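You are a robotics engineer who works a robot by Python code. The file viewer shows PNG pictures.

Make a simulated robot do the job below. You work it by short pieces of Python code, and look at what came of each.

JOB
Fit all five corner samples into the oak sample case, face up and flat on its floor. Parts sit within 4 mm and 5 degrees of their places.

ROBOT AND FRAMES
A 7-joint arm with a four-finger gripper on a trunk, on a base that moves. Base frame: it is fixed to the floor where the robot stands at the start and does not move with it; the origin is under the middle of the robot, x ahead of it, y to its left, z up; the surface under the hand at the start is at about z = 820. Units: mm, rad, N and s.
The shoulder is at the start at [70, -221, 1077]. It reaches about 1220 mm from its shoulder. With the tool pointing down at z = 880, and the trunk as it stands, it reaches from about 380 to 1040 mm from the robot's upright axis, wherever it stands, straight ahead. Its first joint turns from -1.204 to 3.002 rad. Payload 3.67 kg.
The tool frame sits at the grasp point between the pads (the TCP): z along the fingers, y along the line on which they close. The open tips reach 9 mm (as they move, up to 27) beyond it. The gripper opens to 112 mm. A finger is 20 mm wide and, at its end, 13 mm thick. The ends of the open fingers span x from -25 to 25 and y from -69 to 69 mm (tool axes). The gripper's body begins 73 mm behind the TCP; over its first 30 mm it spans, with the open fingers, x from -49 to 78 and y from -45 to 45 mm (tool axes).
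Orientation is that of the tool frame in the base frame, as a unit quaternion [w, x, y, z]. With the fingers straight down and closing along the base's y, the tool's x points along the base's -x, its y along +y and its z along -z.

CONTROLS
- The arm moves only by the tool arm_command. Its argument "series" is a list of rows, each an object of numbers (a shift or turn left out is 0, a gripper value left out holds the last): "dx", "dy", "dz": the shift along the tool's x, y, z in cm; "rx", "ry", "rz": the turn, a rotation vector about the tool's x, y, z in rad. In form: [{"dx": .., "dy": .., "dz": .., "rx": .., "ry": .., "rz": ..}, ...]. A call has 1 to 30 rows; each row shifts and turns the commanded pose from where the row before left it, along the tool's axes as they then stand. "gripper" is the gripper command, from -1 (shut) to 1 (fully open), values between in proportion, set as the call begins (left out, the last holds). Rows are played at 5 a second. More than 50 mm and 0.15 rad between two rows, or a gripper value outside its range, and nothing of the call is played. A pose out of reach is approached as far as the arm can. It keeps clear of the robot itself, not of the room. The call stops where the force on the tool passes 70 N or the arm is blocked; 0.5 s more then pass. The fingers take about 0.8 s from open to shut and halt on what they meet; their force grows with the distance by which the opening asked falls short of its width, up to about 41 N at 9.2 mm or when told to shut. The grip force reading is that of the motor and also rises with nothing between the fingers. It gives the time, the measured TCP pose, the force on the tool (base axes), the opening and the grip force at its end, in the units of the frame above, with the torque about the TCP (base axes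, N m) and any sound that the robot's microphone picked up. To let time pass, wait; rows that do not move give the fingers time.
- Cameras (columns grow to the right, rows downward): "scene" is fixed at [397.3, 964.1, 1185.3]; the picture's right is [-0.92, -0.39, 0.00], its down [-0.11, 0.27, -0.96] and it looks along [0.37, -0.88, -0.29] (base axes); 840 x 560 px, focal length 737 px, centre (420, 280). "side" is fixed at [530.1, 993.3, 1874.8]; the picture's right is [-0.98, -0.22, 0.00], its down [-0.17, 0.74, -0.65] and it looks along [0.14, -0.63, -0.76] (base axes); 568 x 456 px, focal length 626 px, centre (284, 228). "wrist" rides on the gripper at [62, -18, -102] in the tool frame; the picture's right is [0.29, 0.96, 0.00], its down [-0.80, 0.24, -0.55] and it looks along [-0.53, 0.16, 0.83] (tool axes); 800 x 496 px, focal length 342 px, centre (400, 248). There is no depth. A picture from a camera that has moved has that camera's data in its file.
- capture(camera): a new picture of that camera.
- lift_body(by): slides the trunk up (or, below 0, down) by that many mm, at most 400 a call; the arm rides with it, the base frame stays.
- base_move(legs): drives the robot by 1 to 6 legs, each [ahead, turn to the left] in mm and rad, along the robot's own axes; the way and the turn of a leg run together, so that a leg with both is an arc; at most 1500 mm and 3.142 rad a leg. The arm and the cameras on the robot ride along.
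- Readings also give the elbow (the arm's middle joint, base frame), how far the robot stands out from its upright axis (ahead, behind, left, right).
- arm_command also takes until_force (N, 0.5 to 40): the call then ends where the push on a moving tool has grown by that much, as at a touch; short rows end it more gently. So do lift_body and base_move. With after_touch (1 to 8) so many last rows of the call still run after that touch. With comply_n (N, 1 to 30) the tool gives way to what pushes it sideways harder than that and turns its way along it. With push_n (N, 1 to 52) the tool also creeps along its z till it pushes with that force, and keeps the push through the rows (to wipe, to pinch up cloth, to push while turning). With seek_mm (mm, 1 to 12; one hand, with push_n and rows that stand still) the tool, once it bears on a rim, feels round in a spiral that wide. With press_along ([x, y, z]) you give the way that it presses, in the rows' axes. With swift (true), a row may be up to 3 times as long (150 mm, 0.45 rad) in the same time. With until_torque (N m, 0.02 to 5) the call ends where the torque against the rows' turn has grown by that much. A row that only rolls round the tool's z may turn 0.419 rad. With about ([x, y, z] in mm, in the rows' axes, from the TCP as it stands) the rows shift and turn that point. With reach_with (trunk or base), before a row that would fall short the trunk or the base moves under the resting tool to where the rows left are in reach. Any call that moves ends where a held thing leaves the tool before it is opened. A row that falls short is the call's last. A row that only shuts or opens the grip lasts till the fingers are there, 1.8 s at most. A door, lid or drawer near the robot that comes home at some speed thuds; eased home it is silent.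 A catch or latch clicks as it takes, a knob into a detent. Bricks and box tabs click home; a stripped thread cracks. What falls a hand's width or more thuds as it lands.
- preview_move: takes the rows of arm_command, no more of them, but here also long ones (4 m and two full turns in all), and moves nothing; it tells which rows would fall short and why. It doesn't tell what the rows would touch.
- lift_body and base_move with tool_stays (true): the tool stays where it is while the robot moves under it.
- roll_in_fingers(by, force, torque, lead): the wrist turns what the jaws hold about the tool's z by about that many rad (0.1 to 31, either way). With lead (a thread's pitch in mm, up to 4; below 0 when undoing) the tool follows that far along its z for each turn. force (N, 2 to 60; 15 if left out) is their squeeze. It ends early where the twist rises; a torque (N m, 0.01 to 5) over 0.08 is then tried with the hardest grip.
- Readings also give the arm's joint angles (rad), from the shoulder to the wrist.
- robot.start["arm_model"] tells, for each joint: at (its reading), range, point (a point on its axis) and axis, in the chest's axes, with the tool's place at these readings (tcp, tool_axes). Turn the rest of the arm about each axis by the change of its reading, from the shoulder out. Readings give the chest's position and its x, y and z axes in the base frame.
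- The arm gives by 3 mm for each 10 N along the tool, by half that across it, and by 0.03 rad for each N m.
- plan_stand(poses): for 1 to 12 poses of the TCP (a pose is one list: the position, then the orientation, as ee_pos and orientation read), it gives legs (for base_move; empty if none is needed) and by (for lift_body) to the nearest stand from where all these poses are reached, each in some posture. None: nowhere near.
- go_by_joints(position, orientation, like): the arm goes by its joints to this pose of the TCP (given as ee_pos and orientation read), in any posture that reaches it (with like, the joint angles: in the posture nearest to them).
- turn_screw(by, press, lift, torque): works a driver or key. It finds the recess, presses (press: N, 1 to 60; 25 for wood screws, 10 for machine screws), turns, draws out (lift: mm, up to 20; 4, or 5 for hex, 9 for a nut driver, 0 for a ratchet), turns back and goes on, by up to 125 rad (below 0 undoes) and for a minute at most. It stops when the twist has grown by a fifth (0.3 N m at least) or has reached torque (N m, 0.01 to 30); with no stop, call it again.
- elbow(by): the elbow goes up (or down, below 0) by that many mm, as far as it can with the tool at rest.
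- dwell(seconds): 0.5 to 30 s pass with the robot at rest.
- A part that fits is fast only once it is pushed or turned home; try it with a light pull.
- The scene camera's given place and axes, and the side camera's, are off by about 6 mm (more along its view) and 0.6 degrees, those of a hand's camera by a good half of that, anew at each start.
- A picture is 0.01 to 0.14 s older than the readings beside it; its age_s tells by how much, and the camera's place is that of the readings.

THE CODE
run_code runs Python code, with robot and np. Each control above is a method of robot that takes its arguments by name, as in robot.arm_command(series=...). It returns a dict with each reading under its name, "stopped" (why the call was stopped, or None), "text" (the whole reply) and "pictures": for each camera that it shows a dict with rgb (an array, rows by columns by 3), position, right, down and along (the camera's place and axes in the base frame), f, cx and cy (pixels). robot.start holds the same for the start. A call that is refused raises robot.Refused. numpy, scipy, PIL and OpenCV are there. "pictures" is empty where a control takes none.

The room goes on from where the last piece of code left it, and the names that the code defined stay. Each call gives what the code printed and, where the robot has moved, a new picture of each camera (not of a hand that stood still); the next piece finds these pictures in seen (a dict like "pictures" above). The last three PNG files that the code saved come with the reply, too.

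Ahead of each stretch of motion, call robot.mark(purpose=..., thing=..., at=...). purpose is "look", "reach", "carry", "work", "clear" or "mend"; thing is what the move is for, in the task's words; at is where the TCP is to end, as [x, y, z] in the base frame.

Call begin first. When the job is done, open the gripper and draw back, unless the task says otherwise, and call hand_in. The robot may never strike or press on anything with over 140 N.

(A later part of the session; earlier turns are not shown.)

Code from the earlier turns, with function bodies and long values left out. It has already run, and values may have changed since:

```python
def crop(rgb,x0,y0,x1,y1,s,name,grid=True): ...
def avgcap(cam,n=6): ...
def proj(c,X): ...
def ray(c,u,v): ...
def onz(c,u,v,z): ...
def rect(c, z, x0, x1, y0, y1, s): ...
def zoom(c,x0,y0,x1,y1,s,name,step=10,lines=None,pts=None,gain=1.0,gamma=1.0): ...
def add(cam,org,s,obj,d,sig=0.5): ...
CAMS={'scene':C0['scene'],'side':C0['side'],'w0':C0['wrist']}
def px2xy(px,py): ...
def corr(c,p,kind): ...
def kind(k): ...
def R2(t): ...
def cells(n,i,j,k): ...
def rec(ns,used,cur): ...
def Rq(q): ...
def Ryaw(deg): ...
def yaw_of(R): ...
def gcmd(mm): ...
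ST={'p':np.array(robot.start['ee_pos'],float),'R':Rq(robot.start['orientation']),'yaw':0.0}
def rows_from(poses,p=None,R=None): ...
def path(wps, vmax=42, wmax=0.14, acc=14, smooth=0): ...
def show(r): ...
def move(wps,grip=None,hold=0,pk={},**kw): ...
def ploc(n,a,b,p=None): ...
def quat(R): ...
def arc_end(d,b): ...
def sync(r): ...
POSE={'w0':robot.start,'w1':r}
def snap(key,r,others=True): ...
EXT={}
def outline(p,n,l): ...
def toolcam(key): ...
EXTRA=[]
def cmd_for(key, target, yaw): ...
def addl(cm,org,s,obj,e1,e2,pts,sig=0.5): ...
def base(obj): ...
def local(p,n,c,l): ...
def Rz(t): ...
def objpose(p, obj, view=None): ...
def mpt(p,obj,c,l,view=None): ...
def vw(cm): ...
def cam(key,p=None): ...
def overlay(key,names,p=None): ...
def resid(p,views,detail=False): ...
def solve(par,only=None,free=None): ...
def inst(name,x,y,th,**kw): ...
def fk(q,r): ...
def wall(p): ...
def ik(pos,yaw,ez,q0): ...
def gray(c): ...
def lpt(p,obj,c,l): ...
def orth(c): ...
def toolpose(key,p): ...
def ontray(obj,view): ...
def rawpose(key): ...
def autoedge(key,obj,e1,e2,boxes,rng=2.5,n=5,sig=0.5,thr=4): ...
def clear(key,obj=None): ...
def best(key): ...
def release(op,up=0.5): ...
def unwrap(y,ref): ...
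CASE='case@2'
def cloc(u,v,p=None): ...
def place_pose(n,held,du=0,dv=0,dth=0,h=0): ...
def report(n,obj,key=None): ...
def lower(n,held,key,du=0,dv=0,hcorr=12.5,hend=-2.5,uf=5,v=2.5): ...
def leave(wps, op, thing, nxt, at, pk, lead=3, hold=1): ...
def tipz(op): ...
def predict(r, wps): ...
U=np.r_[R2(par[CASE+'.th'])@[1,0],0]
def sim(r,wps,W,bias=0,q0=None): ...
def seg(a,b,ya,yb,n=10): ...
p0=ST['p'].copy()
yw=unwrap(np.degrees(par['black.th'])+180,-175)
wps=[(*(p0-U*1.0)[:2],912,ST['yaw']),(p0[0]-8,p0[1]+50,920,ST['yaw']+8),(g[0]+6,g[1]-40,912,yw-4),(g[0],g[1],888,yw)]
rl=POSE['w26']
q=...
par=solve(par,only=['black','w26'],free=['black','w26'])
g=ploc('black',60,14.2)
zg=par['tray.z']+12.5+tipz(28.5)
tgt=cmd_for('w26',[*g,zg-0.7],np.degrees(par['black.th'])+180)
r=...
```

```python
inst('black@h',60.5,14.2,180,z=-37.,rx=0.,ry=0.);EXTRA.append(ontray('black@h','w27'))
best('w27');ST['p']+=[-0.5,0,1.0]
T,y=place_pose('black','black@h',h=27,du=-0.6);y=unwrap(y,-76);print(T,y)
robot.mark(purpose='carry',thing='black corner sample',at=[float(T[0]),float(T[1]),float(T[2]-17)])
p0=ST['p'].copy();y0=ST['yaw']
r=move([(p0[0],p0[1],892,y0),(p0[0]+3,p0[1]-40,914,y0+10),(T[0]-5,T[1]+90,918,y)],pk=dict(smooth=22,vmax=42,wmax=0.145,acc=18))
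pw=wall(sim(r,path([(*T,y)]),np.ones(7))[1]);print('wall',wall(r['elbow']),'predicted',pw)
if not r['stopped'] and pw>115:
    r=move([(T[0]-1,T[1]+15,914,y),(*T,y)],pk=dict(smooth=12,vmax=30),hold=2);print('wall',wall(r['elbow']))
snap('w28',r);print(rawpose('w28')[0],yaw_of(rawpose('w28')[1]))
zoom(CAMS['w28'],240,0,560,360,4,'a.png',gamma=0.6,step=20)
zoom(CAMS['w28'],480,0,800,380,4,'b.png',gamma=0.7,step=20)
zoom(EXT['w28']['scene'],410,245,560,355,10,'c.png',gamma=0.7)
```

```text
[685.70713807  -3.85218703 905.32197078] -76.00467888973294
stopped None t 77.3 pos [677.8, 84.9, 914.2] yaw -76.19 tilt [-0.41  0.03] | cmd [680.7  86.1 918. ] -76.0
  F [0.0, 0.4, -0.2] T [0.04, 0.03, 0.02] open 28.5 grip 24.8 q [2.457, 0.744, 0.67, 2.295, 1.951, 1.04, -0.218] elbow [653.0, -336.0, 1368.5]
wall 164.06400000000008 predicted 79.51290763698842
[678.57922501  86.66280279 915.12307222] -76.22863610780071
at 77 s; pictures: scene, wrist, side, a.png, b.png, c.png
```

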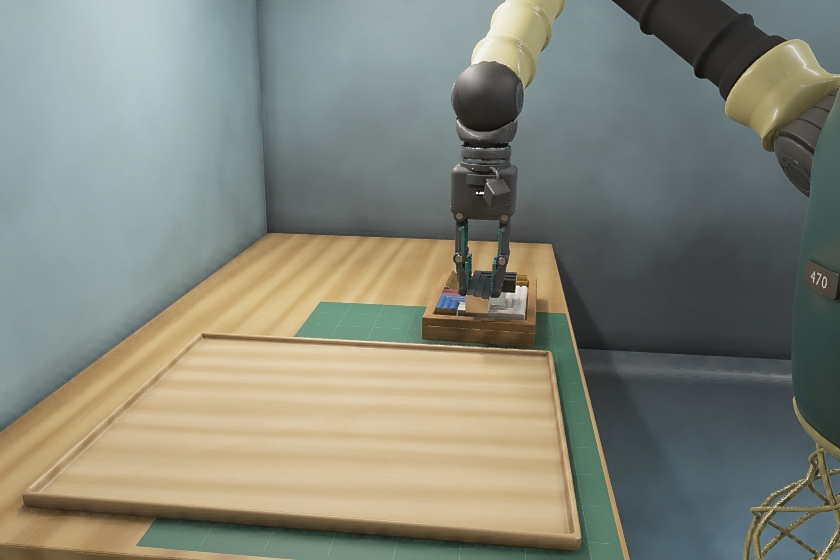

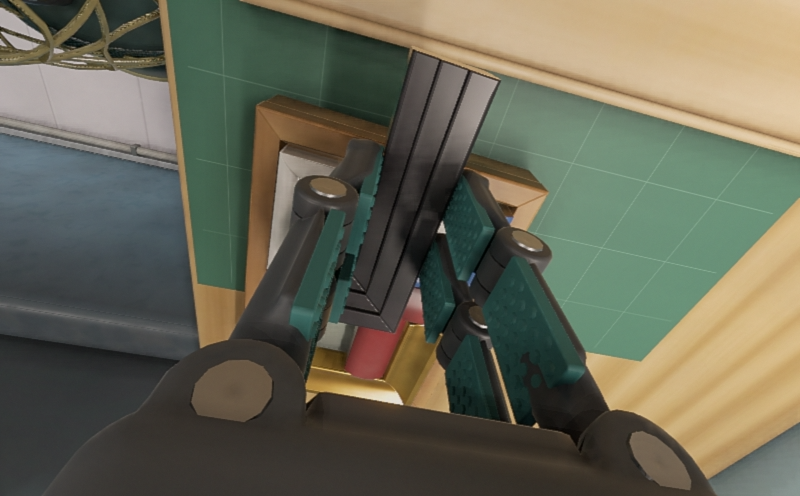

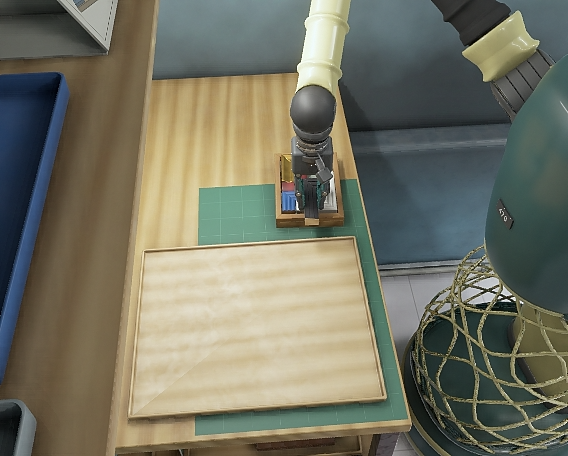

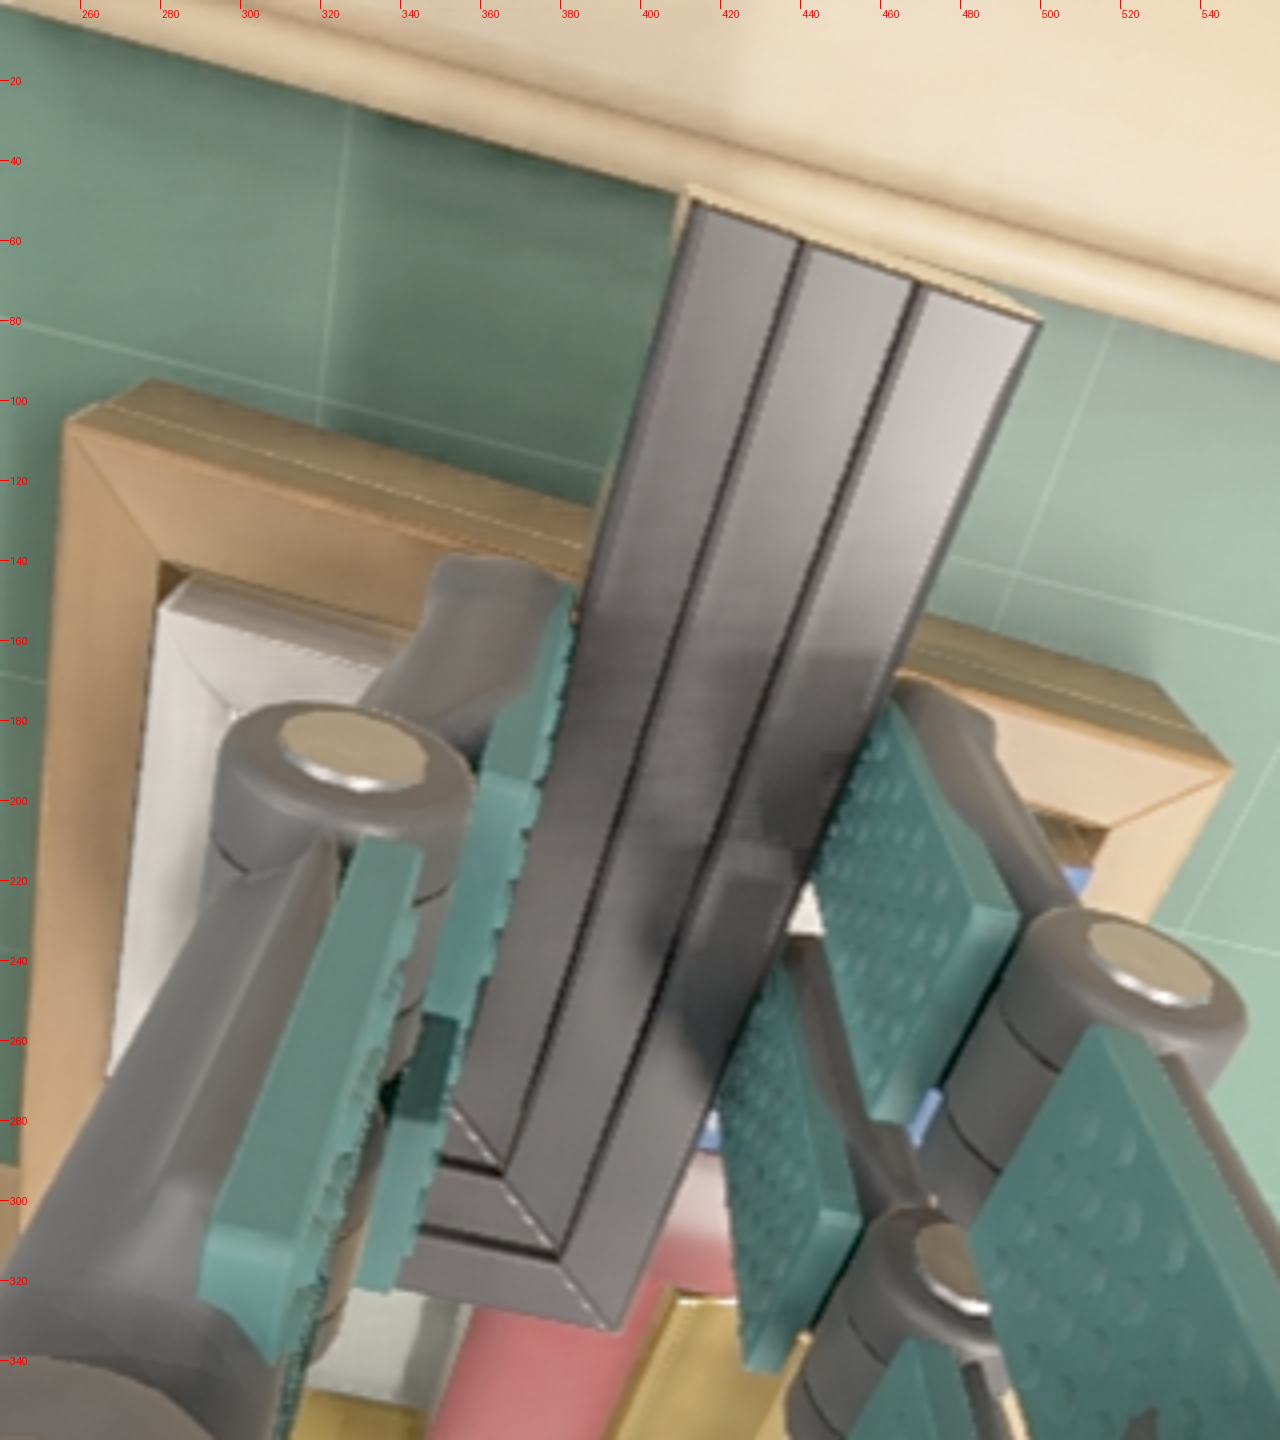

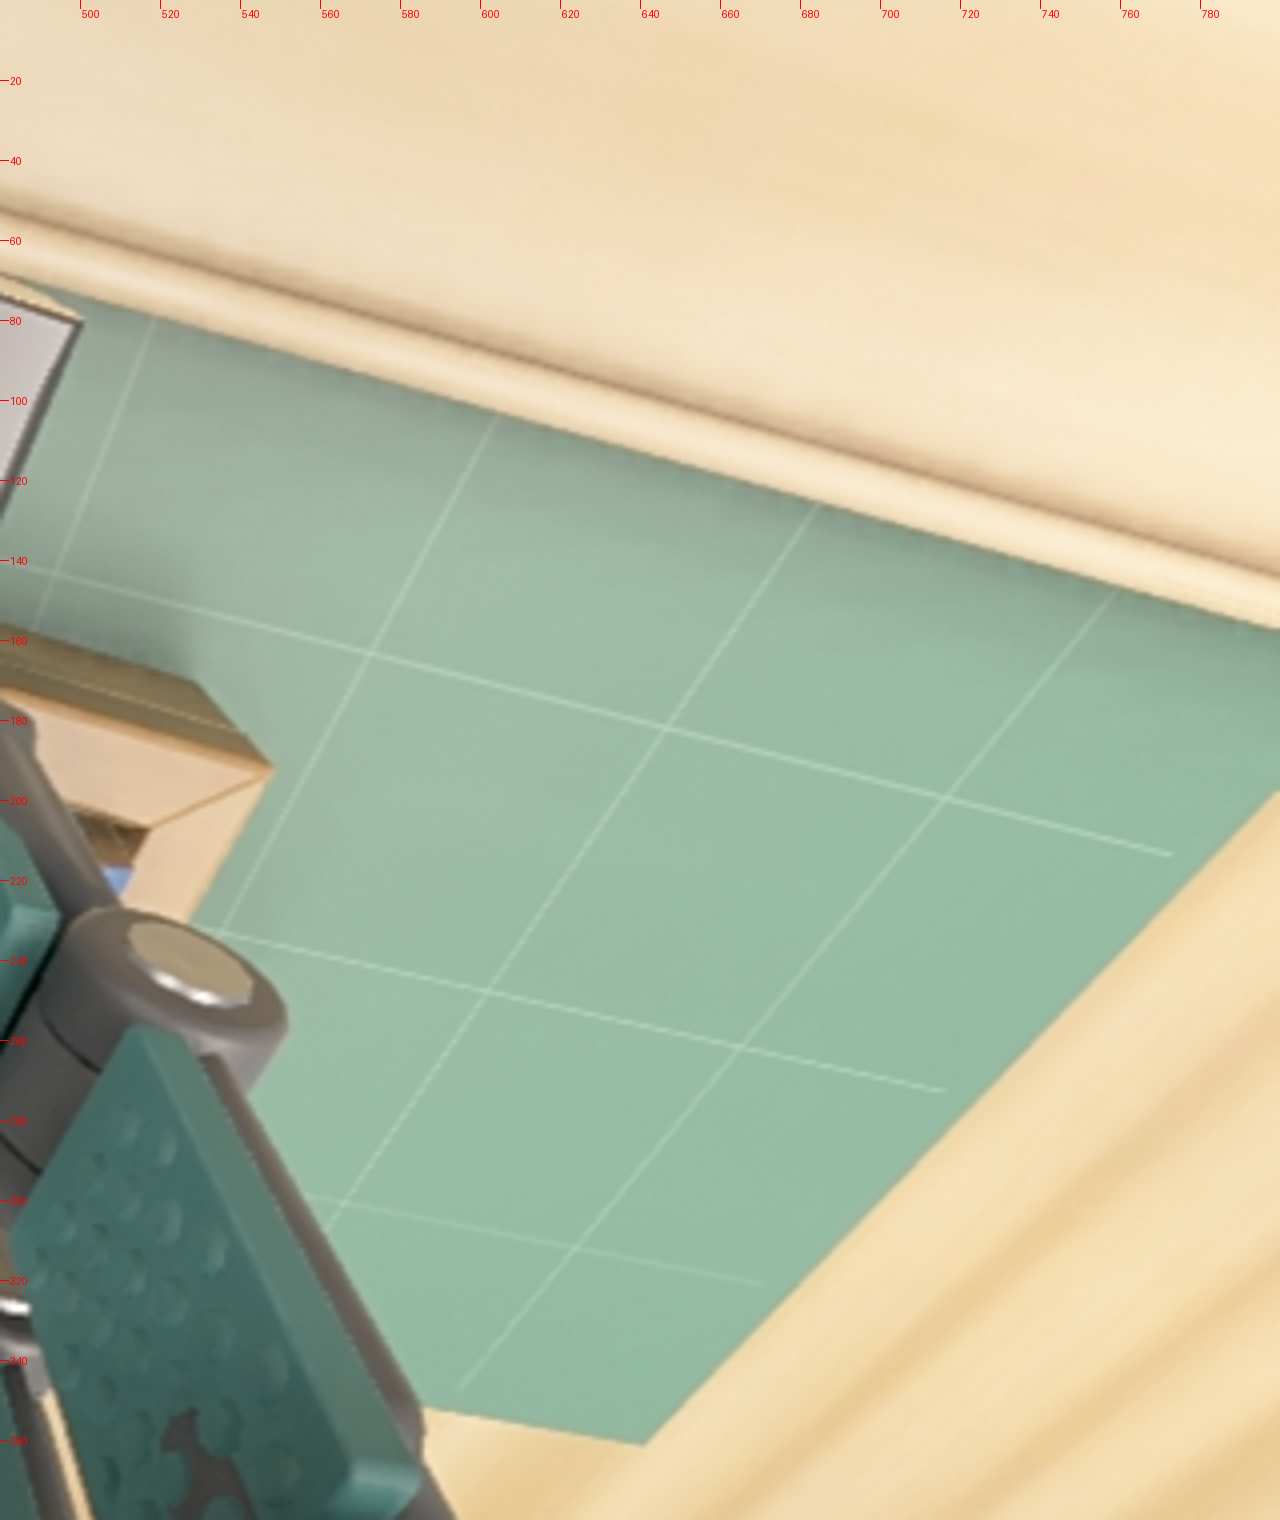

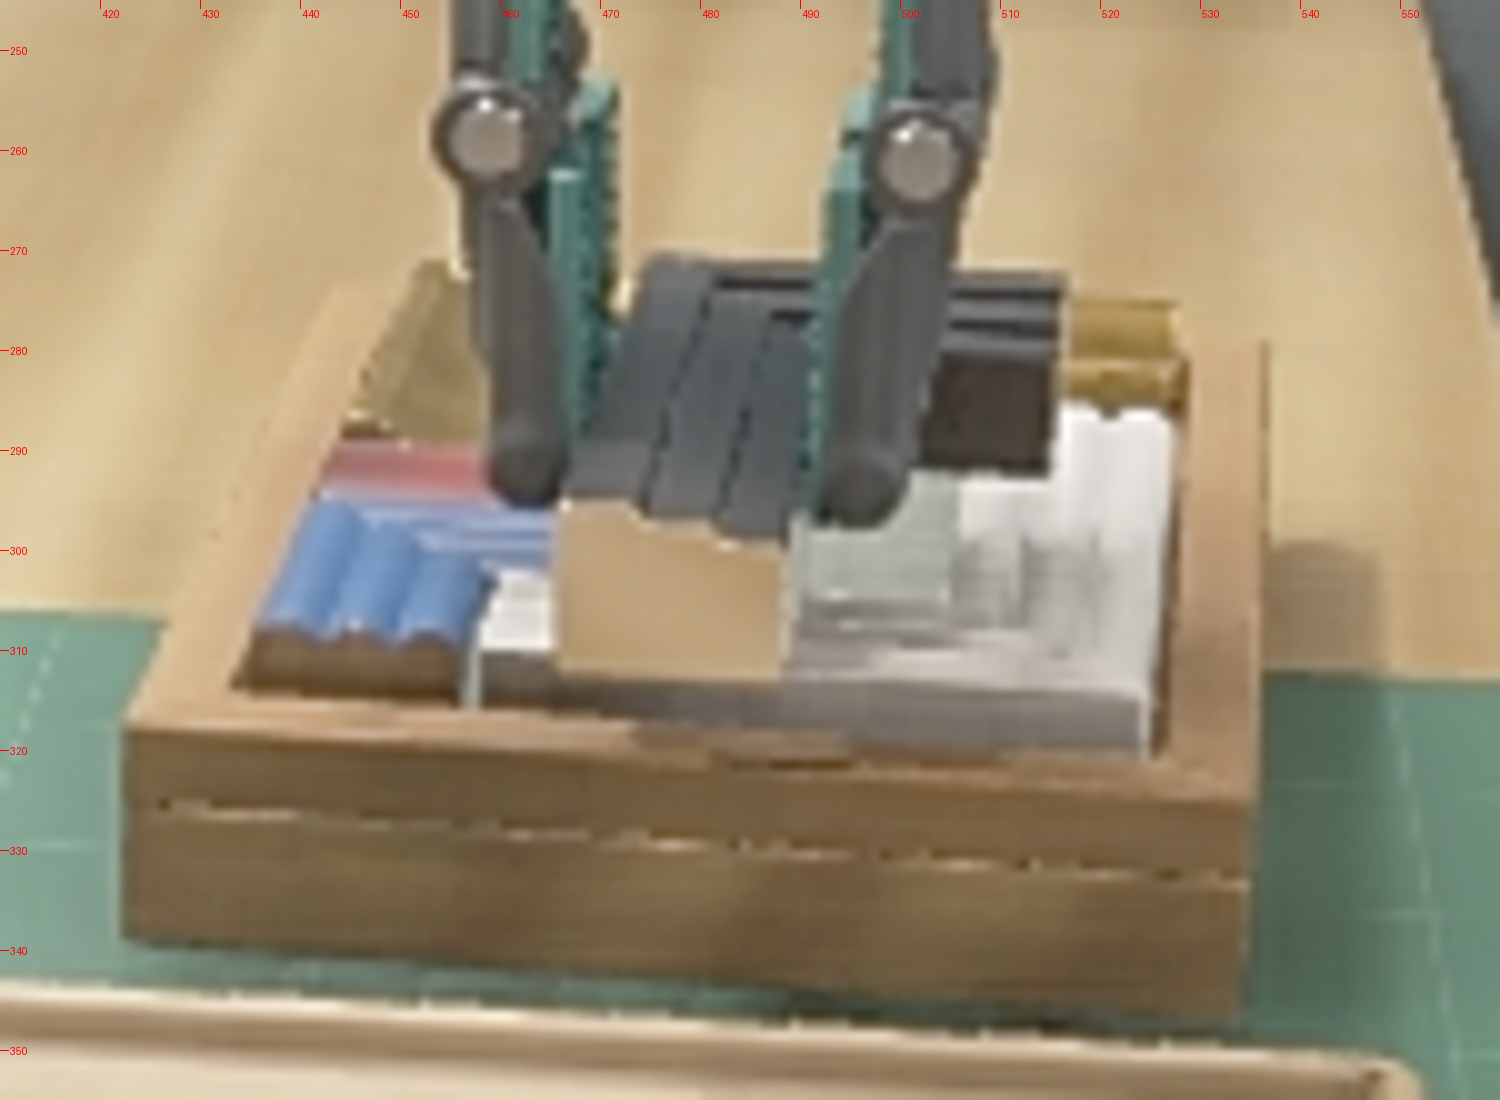

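```python
k='w28';o=(240,0)
add(k,o,4,'black@h',dict(Ai_b=(682,184),Ai_t=(690,198),Ao_t=(1044,319),O_t=(622,1334)),0.7);addl(k,o,4,'black@h','O_t','Bo_t',[(400,1291)],0.7)
add(k,o,4,CASE,dict(mp_ob=(151,378),mp_ot=(65,420),mp_it=(160,560),pp_ob=(1157,681),pp_ot=(1236,768),pp_it=(1109,828)),0.7);add(k,o,4,'white@c',dict(O_t=(159,607)),0.7)
add('scene:'+k,(410,245),10,'black@h',dict(Ao_b=(552,676),Ai_b=(785,683),Ao_t=(556,502),Ai_t=(789,547),Bi_b=(1052,476),Bo_t=(1067,273),O_t=(645,254)))
par=solve(par,only=[k,'black@h','w27'],free=[k,'black@h','w27','black'])
print([(l[1],l[2],l[3],round(float(l[4]),1)) for l in resid(par,[],True) if k in l[0] and abs(l[4])>0.9])
t,R=toolpose(k,par);print(t-ST['p'],np.degrees(R[:2,2]))
best(k)
T,y=place_pose('black','black@h',h=26,du=-0.6);y=unwrap(y,-76);print(T,y)
robot.mark(purpose='carry',thing='black corner sample',at=[float(T[0]),float(T[1]),float(T[2]-16)])
r=robot.elbow(by=100);show(r)
pw=wall(sim(r,path([(*T,y)]),np.ones(7))[1]);print('wall',wall(r['elbow']),'predicted',pw)
if not r['stopped'] and pw>130:
    r=move([(T[0]-1,T[1]+15,912,y),(*T,y)],pk=dict(smooth=12,vmax=30),hold=2);print('wall',wall(r['elbow']))
snap('w29',r);print(rawpose('w29')[0],yaw_of(rawpose('w29')[1]))
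zoom(CAMS['w29'],230,0,560,360,4,'a.png',gamma=0.6,step=20)
zoom(CAMS['w29'],440,0,760,300,5,'b.png',gamma=0.7,step=20)
zoom(EXT['w29']['scene'],410,245,560,355,10,'c.png',gamma=0.7)
```

```text
rms 0.79
black@h: x=60.68±0.19 y=14.55±0.29 th=180.28±0.15 z=-37.39±0.24 rx=-0.34±0.33 ry=0.07±0.17 
w28: tx=0.06±0.16 ty=-0.60±0.21 tz=1.46±0.30 rx=-0.01±0.07 ry=-0.01±0.07 rz=-0.01±0.06 
wrist cam in tool [ 63.63 -20.09 -99.66]
[('case@2', 'mp_ot', 'v', 1.7), ('black@h', 'Ao_b', 'v', -1.2)]
[-2.06746095 -0.08902265 -1.42040698] [-0.30505402  0.08047563]
[685.60444144  -3.62786352 904.70704837] -76.28036347859059
stopped None t 78.5 pos [677.1, 87.3, 916.7] yaw -76.35 tilt [-0.14 -0.18] | cmd [678.6  86.1 916.6] -76.24
  F [-0.7, -0.4, -0.6] T [0.0, -0.01, 0.02] open 28.5 grip 24.2 q [2.634, 0.504, 0.417, 2.295, 2.162, 0.782, -0.387] elbow [596.0, -254.6, 1469.1]
wall 259.178 predicted 184.67212486390997
stopped None t 80.1 pos [685.8, -4.0, 905.8] yaw -76.35 tilt [ 0.41 -0.03] | cmd [685.6  -3.6 904.7] -76.28
  F [0.0, -0.7, -0.6] T [0.01, 0.01, -0.02] open 28.5 grip 24.5 q [2.74, 0.642, 0.237, 2.37, 2.051, 0.791, -0.461] elbow [571.7, -341.0, 1452.9]
wall 184.6796
[686.13022566  -2.85208251 905.85490501] -76.26811449753203
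at 80 s; pictures: scene, wrist, side, a.png, b.png, c.png
```

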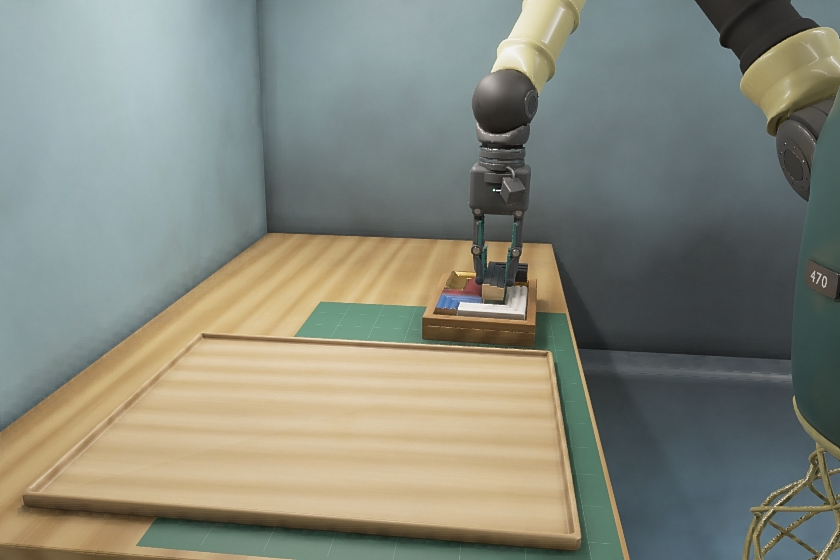

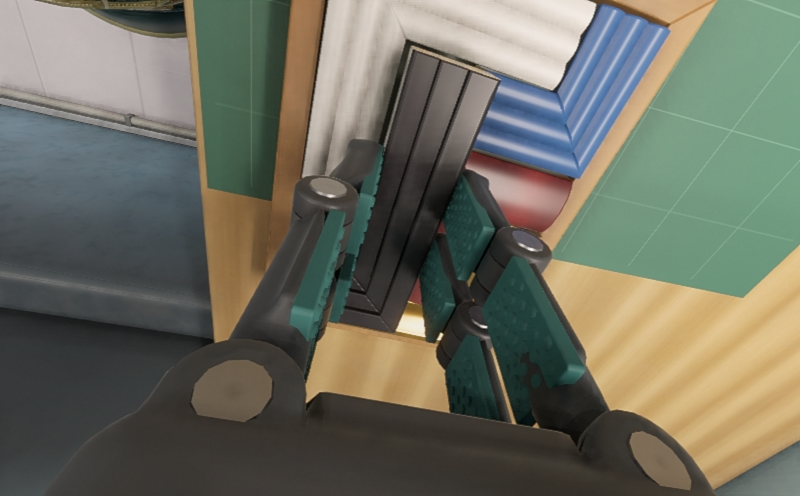

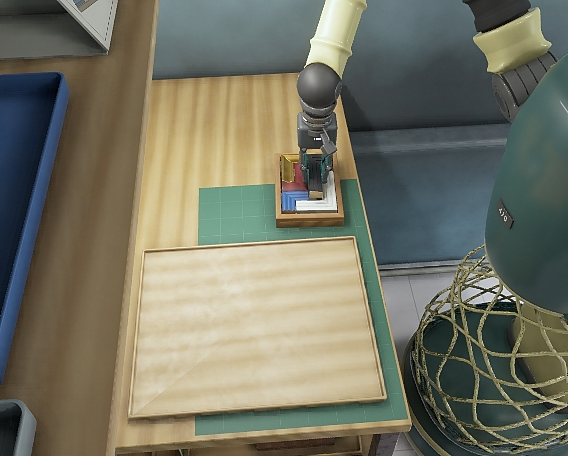

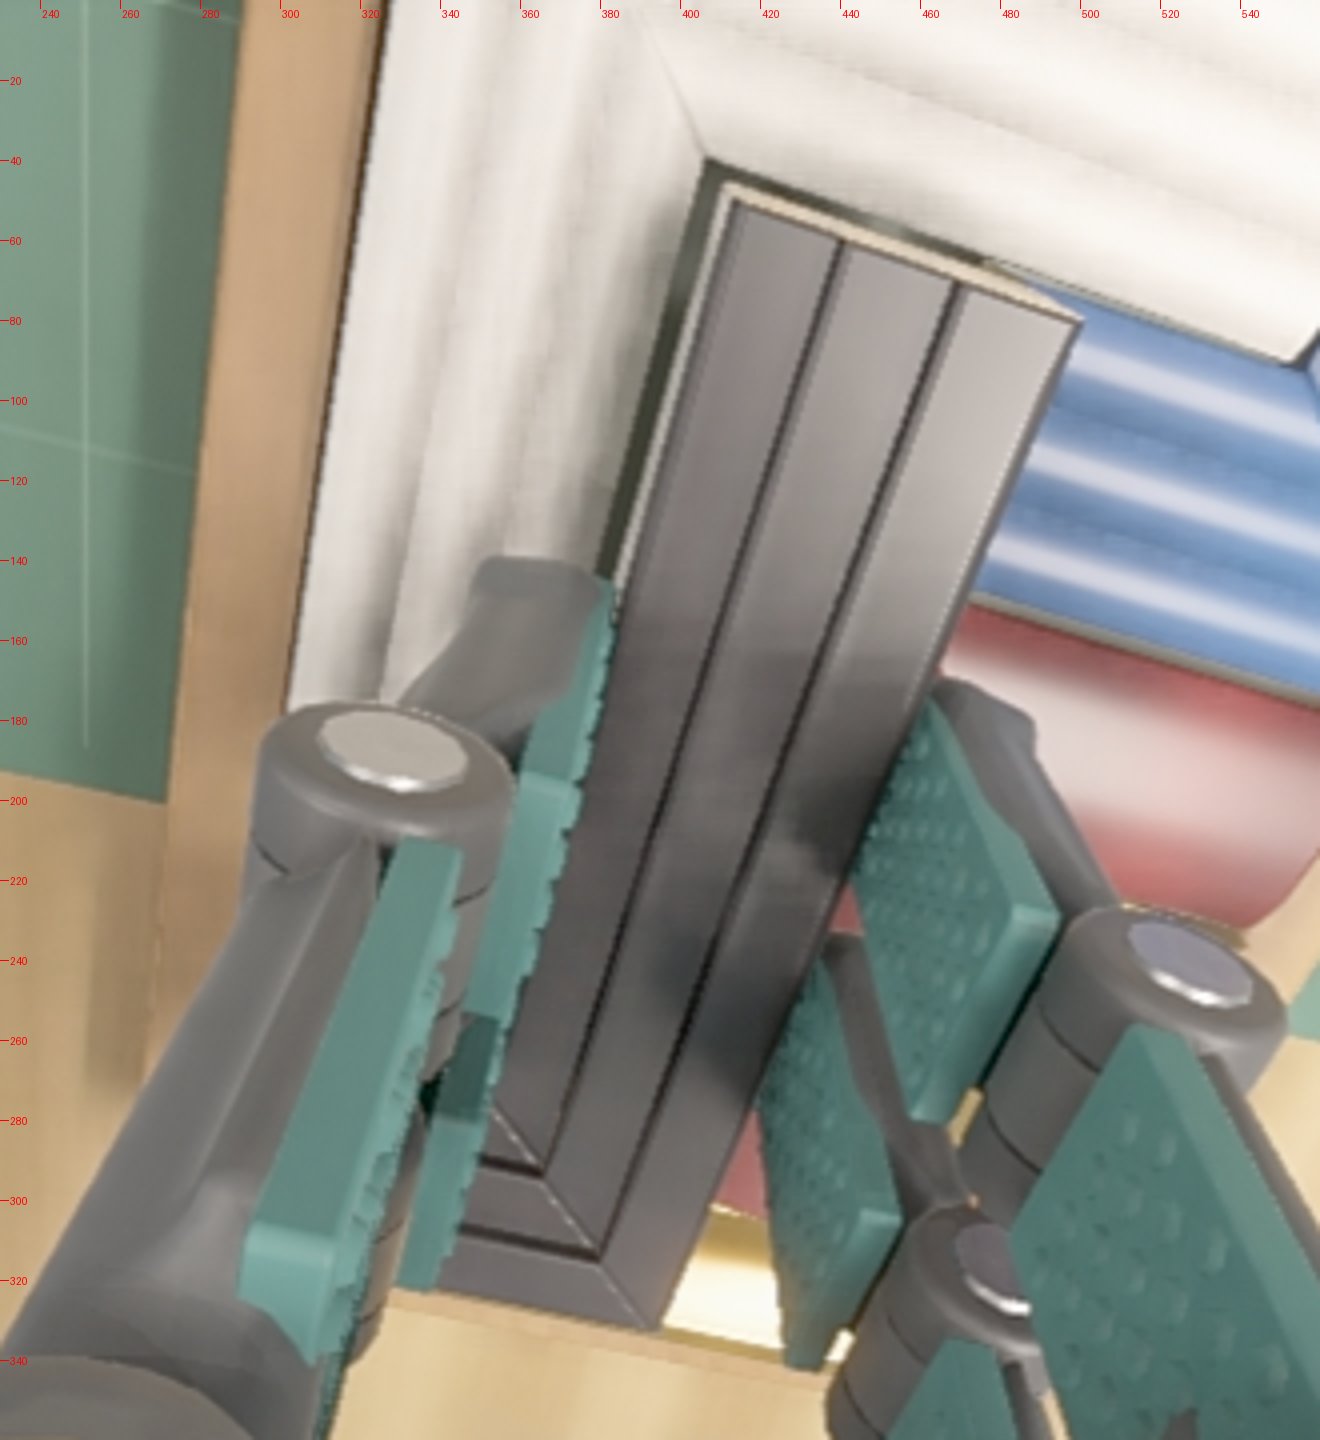

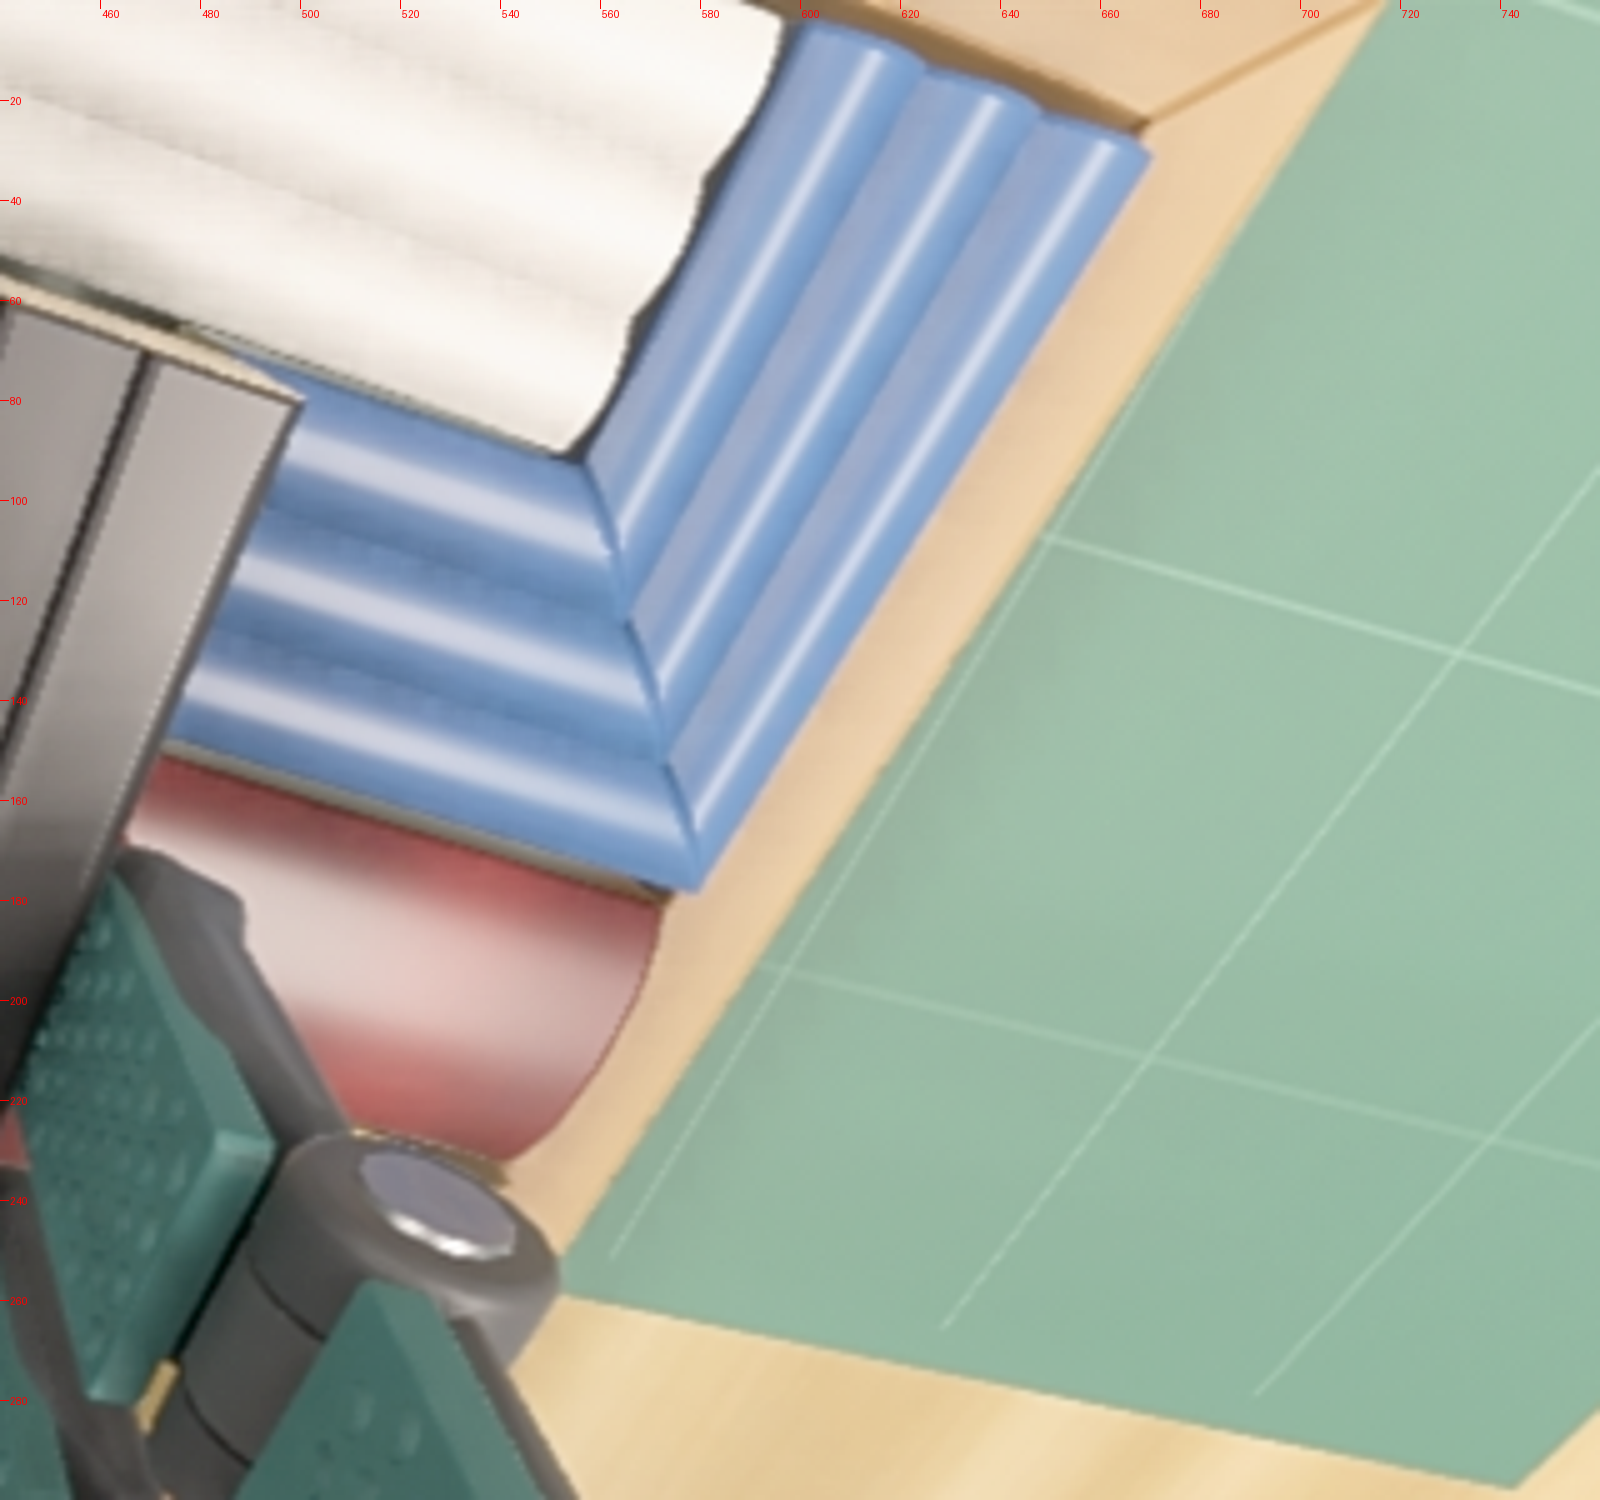

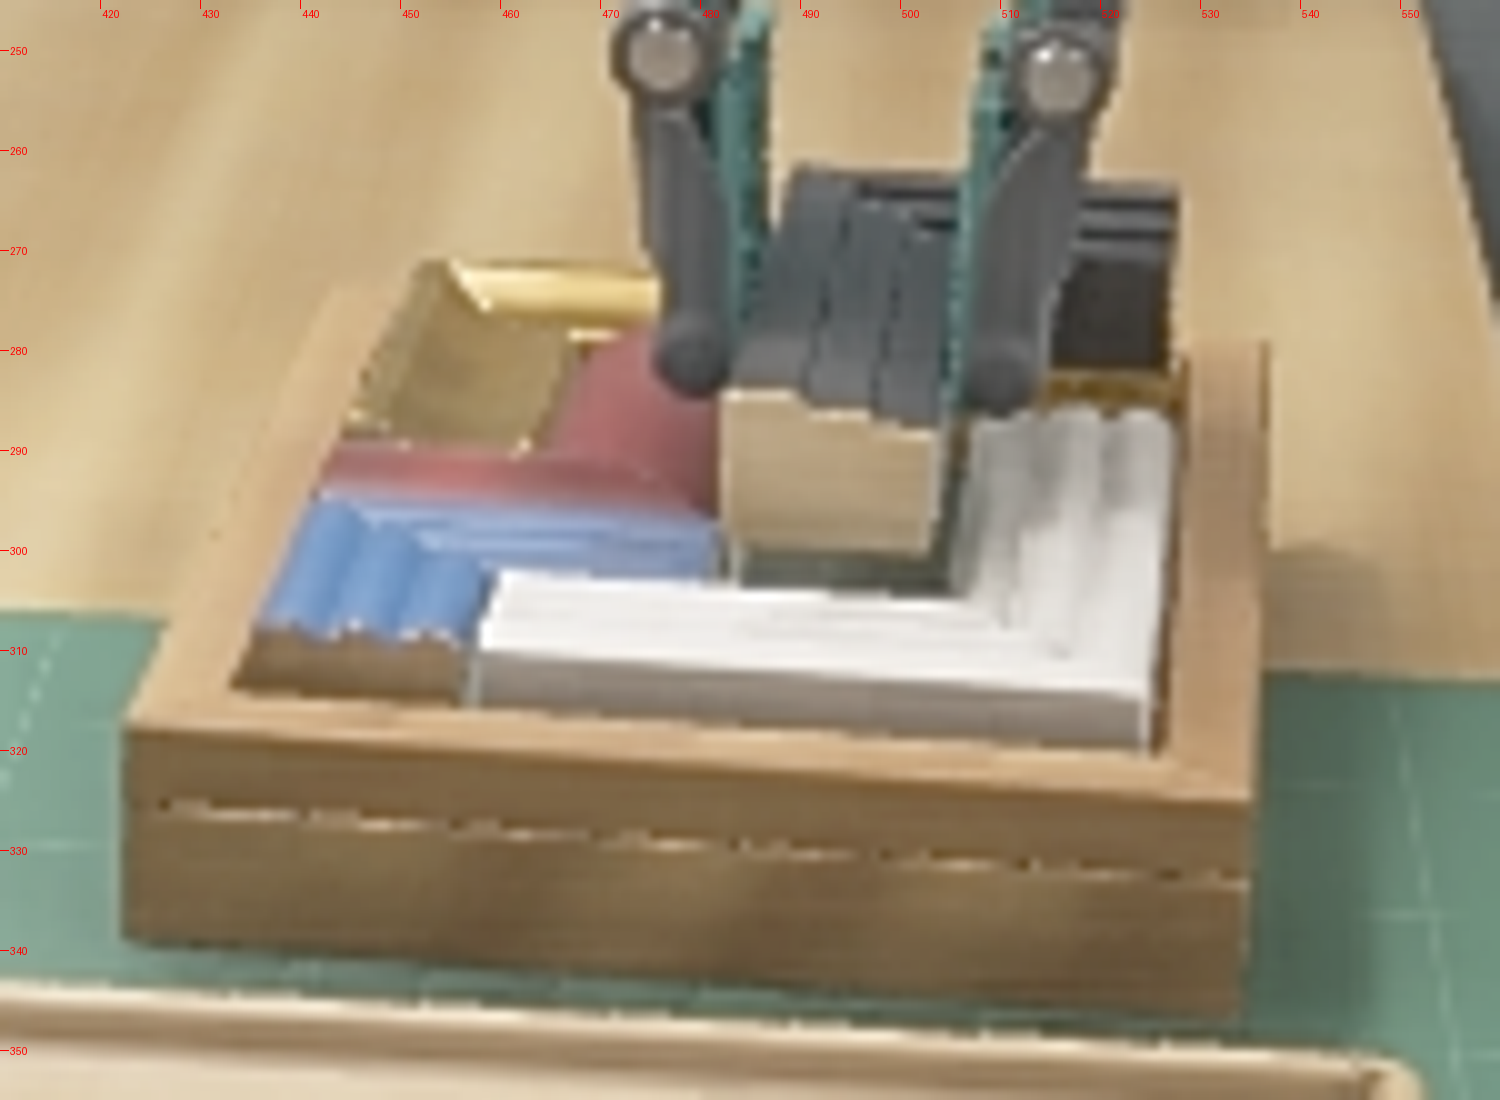

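```python
k='w29';o=(230,0)
add(k,o,4,'black@h',dict(Ai_b=(722,182),Ai_t=(730,198),Ao_t=(1084,319),O_t=(662,1334)),0.7)
add(k,o,4,'white@c',dict(I_t=(705,156)),0.7);addl(k,o,4,'white@c','I_t','Ai_t',[(598,555)],0.7);addl(k,o,4,'white@c','O_t','Ao_t',[(388,5),(288,700)],0.7)
o=(440,0)
add(k,o,5,'white@c',dict(Bi_t=(565,454),Bo_t=(783,18)),0.8)
add(k,o,5,'blue@c',dict(I_t=(584,463),O_t=(698,893),Ao_t=(1154,153)),0.7);addl(k,o,5,'blue@c','O_t','Bo_t',[(175,739)],0.7)
add(k,o,5,CASE,dict(pp_it=(1150,122)),0.7)
add(k,o,5,'red@c2',dict(Bo_t=(665,908)),0.8);addl(k,o,5,'red@c2','O_t','Bo_t',[(165,755)],0.8)
add('scene:'+k,(410,245),10,'black@h',dict(Ao_b=(719,547),Ai_b=(930,556),Ao_t=(720,389),Ai_t=(940,429),Bi_b=(1172,372),Bo_t=(1181,187),O_t=(793,163)))
par=solve(par,only=[k],free=[k])
autoedge(k,CASE,'pp_ot','pm_ot',[(555,5,730,250)],rng=3)
autoedge(k,CASE,'mp_ot','mm_ot',[(250,5,300,195)],rng=3)
par=solve(par,only=[k,'black@h'],free=[k,'black@h','w28','white@c','blue@c','red@c2','gold@c','w25','w24',CASE])
print([(l[1],l[2],l[3],round(float(l[4]),1)) for l in resid(par,[],True) if k in l[0] and abs(l[4])>0.9])
def uvpoly(obj,key=None): return np.array([R2(-par[CASE+'.th'])@(mpt(par,obj,c,'b',key)[:2]-[par[CASE+'.x'],par[CASE+'.y']])+[60,90] for c in['O','Ao','Ai','I','Bi','Bo']])
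for ob in['black@h','white@c','red@c2','blue@c','gold@c']: print(ob,uvpoly(ob,k).round(1).tolist())
report('black','black@h',k);t,R=toolpose(k,par);print(t-ST['p'],np.degrees(R[:2,2]))
```

```text
rms 0.79
w29: tx=-0.31±0.16 ty=-0.45±0.13 tz=-0.33±0.23 rx=-0.03±0.07 ry=0.00±0.07 rz=-0.04±0.07 
wrist cam in tool [ 63.63 -20.09 -99.66]
    pp_ot pm_ot [0.7, 0.9, 0.8, 0.8, 0.7]
    mp_ot mm_ot [-0.5, -0.4, -0.1, 0.2, 0.4]
rms 0.79
black@h: x=60.67±0.10 y=14.48±0.22 th=180.25±0.11 z=-37.40±0.20 rx=-0.39±0.28 ry=0.07±0.15 
w29: tx=-0.28±0.13 ty=-0.46±0.15 tz=-0.08±0.16 rx=-0.01±0.07 ry=-0.03±0.07 rz=-0.02±0.06 
wrist cam in tool [ 63.63 -20.09 -99.66]
[('white@c', 'I_t', 'v', -1.1), ('blue@c', 'I_t', 'v', 1.0), ('black@h', 'Ao_b', 'v', -1.2), ('white@c', 'O_t-Ao_t', 'n', 1.5)]
black@h [[59.1, 30.9], [59.1, 149.3], [30.7, 149.3], [30.7, 59.3], [0.7, 59.3], [0.7, 30.9]]
white@c [[0.2, 179.6], [-0.7, 60.8], [28.0, 60.6], [28.7, 150.7], [88.7, 150.2], [88.9, 178.9]]
red@c2 [[60.8, 118.7], [59.9, 30.2], [88.4, 29.9], [89.0, 89.9], [118.9, 89.5], [119.2, 118.0]]
blue@c [[119.8, 121.1], [119.5, 179.6], [90.9, 179.5], [91.1, 149.5], [61.1, 149.3], [61.3, 120.8]]
gold@c [[118.7, 0.5], [119.0, 89.1], [90.5, 89.1], [90.3, 29.0], [0.3, 29.2], [0.2, 0.8]]
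   black@h O uv [59.1 30.9] off [-0.08  0.1 ] h 27.3
   black@h Ao uv [ 59.1 149.3] off [-0.09  0.1 ] h 27.2
   black@h Bo uv [ 0.7 30.9] off [-0.08  0.09] h 27.3
[0.24745019 0.31136865 1.07259966] [ 0.38919481 -0.03683252]
at 80 s; pictures: none, as the robot has not moved
```

```python
r=lower('black','black@h','w29',du=-0.75,dv=-0.2,hcorr=23,hend=7,v=2.3,uf=4)
snap('w30',r);report('black','black@h','w30')
zoom(CAMS['w30'],230,0,730,380,3,'a.png',gamma=0.6,step=20)
zoom(EXT['w30']['scene'],410,245,560,355,10,'c.png',gamma=0.7)
```

```text
[685.53026016  -3.78853663 878.72488464] (np.float64(685.2828099766405), np.float64(-4.099905278920206), np.float64(877.65228498477), np.float64(-76.28293880960747))
stopped stopped in row 8: the force on the tool changed by as much as was asked; the commanded pose now lies on the row's line, as far along as the tool got t 82.2 pos [683.5, -4.1, 890.7] yaw -76.19 tilt [0.39 0.13] | cmd [685.3  -4.1 890.7] -76.28
  F [0.0, 0.0, 2.1] T [0.0, 0.04, 0.0] open 28.5 grip 24.2 q [2.714, 0.635, 0.227, 2.375, 2.019, 0.759, -0.438] elbow [580.9, -334.0, 1446.0]
   black@h O uv [57.4 31.2] off [-1.84  0.44] h 13.2
   black@h Ao uv [ 57.3 149.6] off [-1.96  0.44] h 13.3
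   black@h Bo uv [-1.1 31.2] off [-1.84  0.38] h 13.2
at 82 s; pictures: scene, wrist, side, a.png, c.png
```

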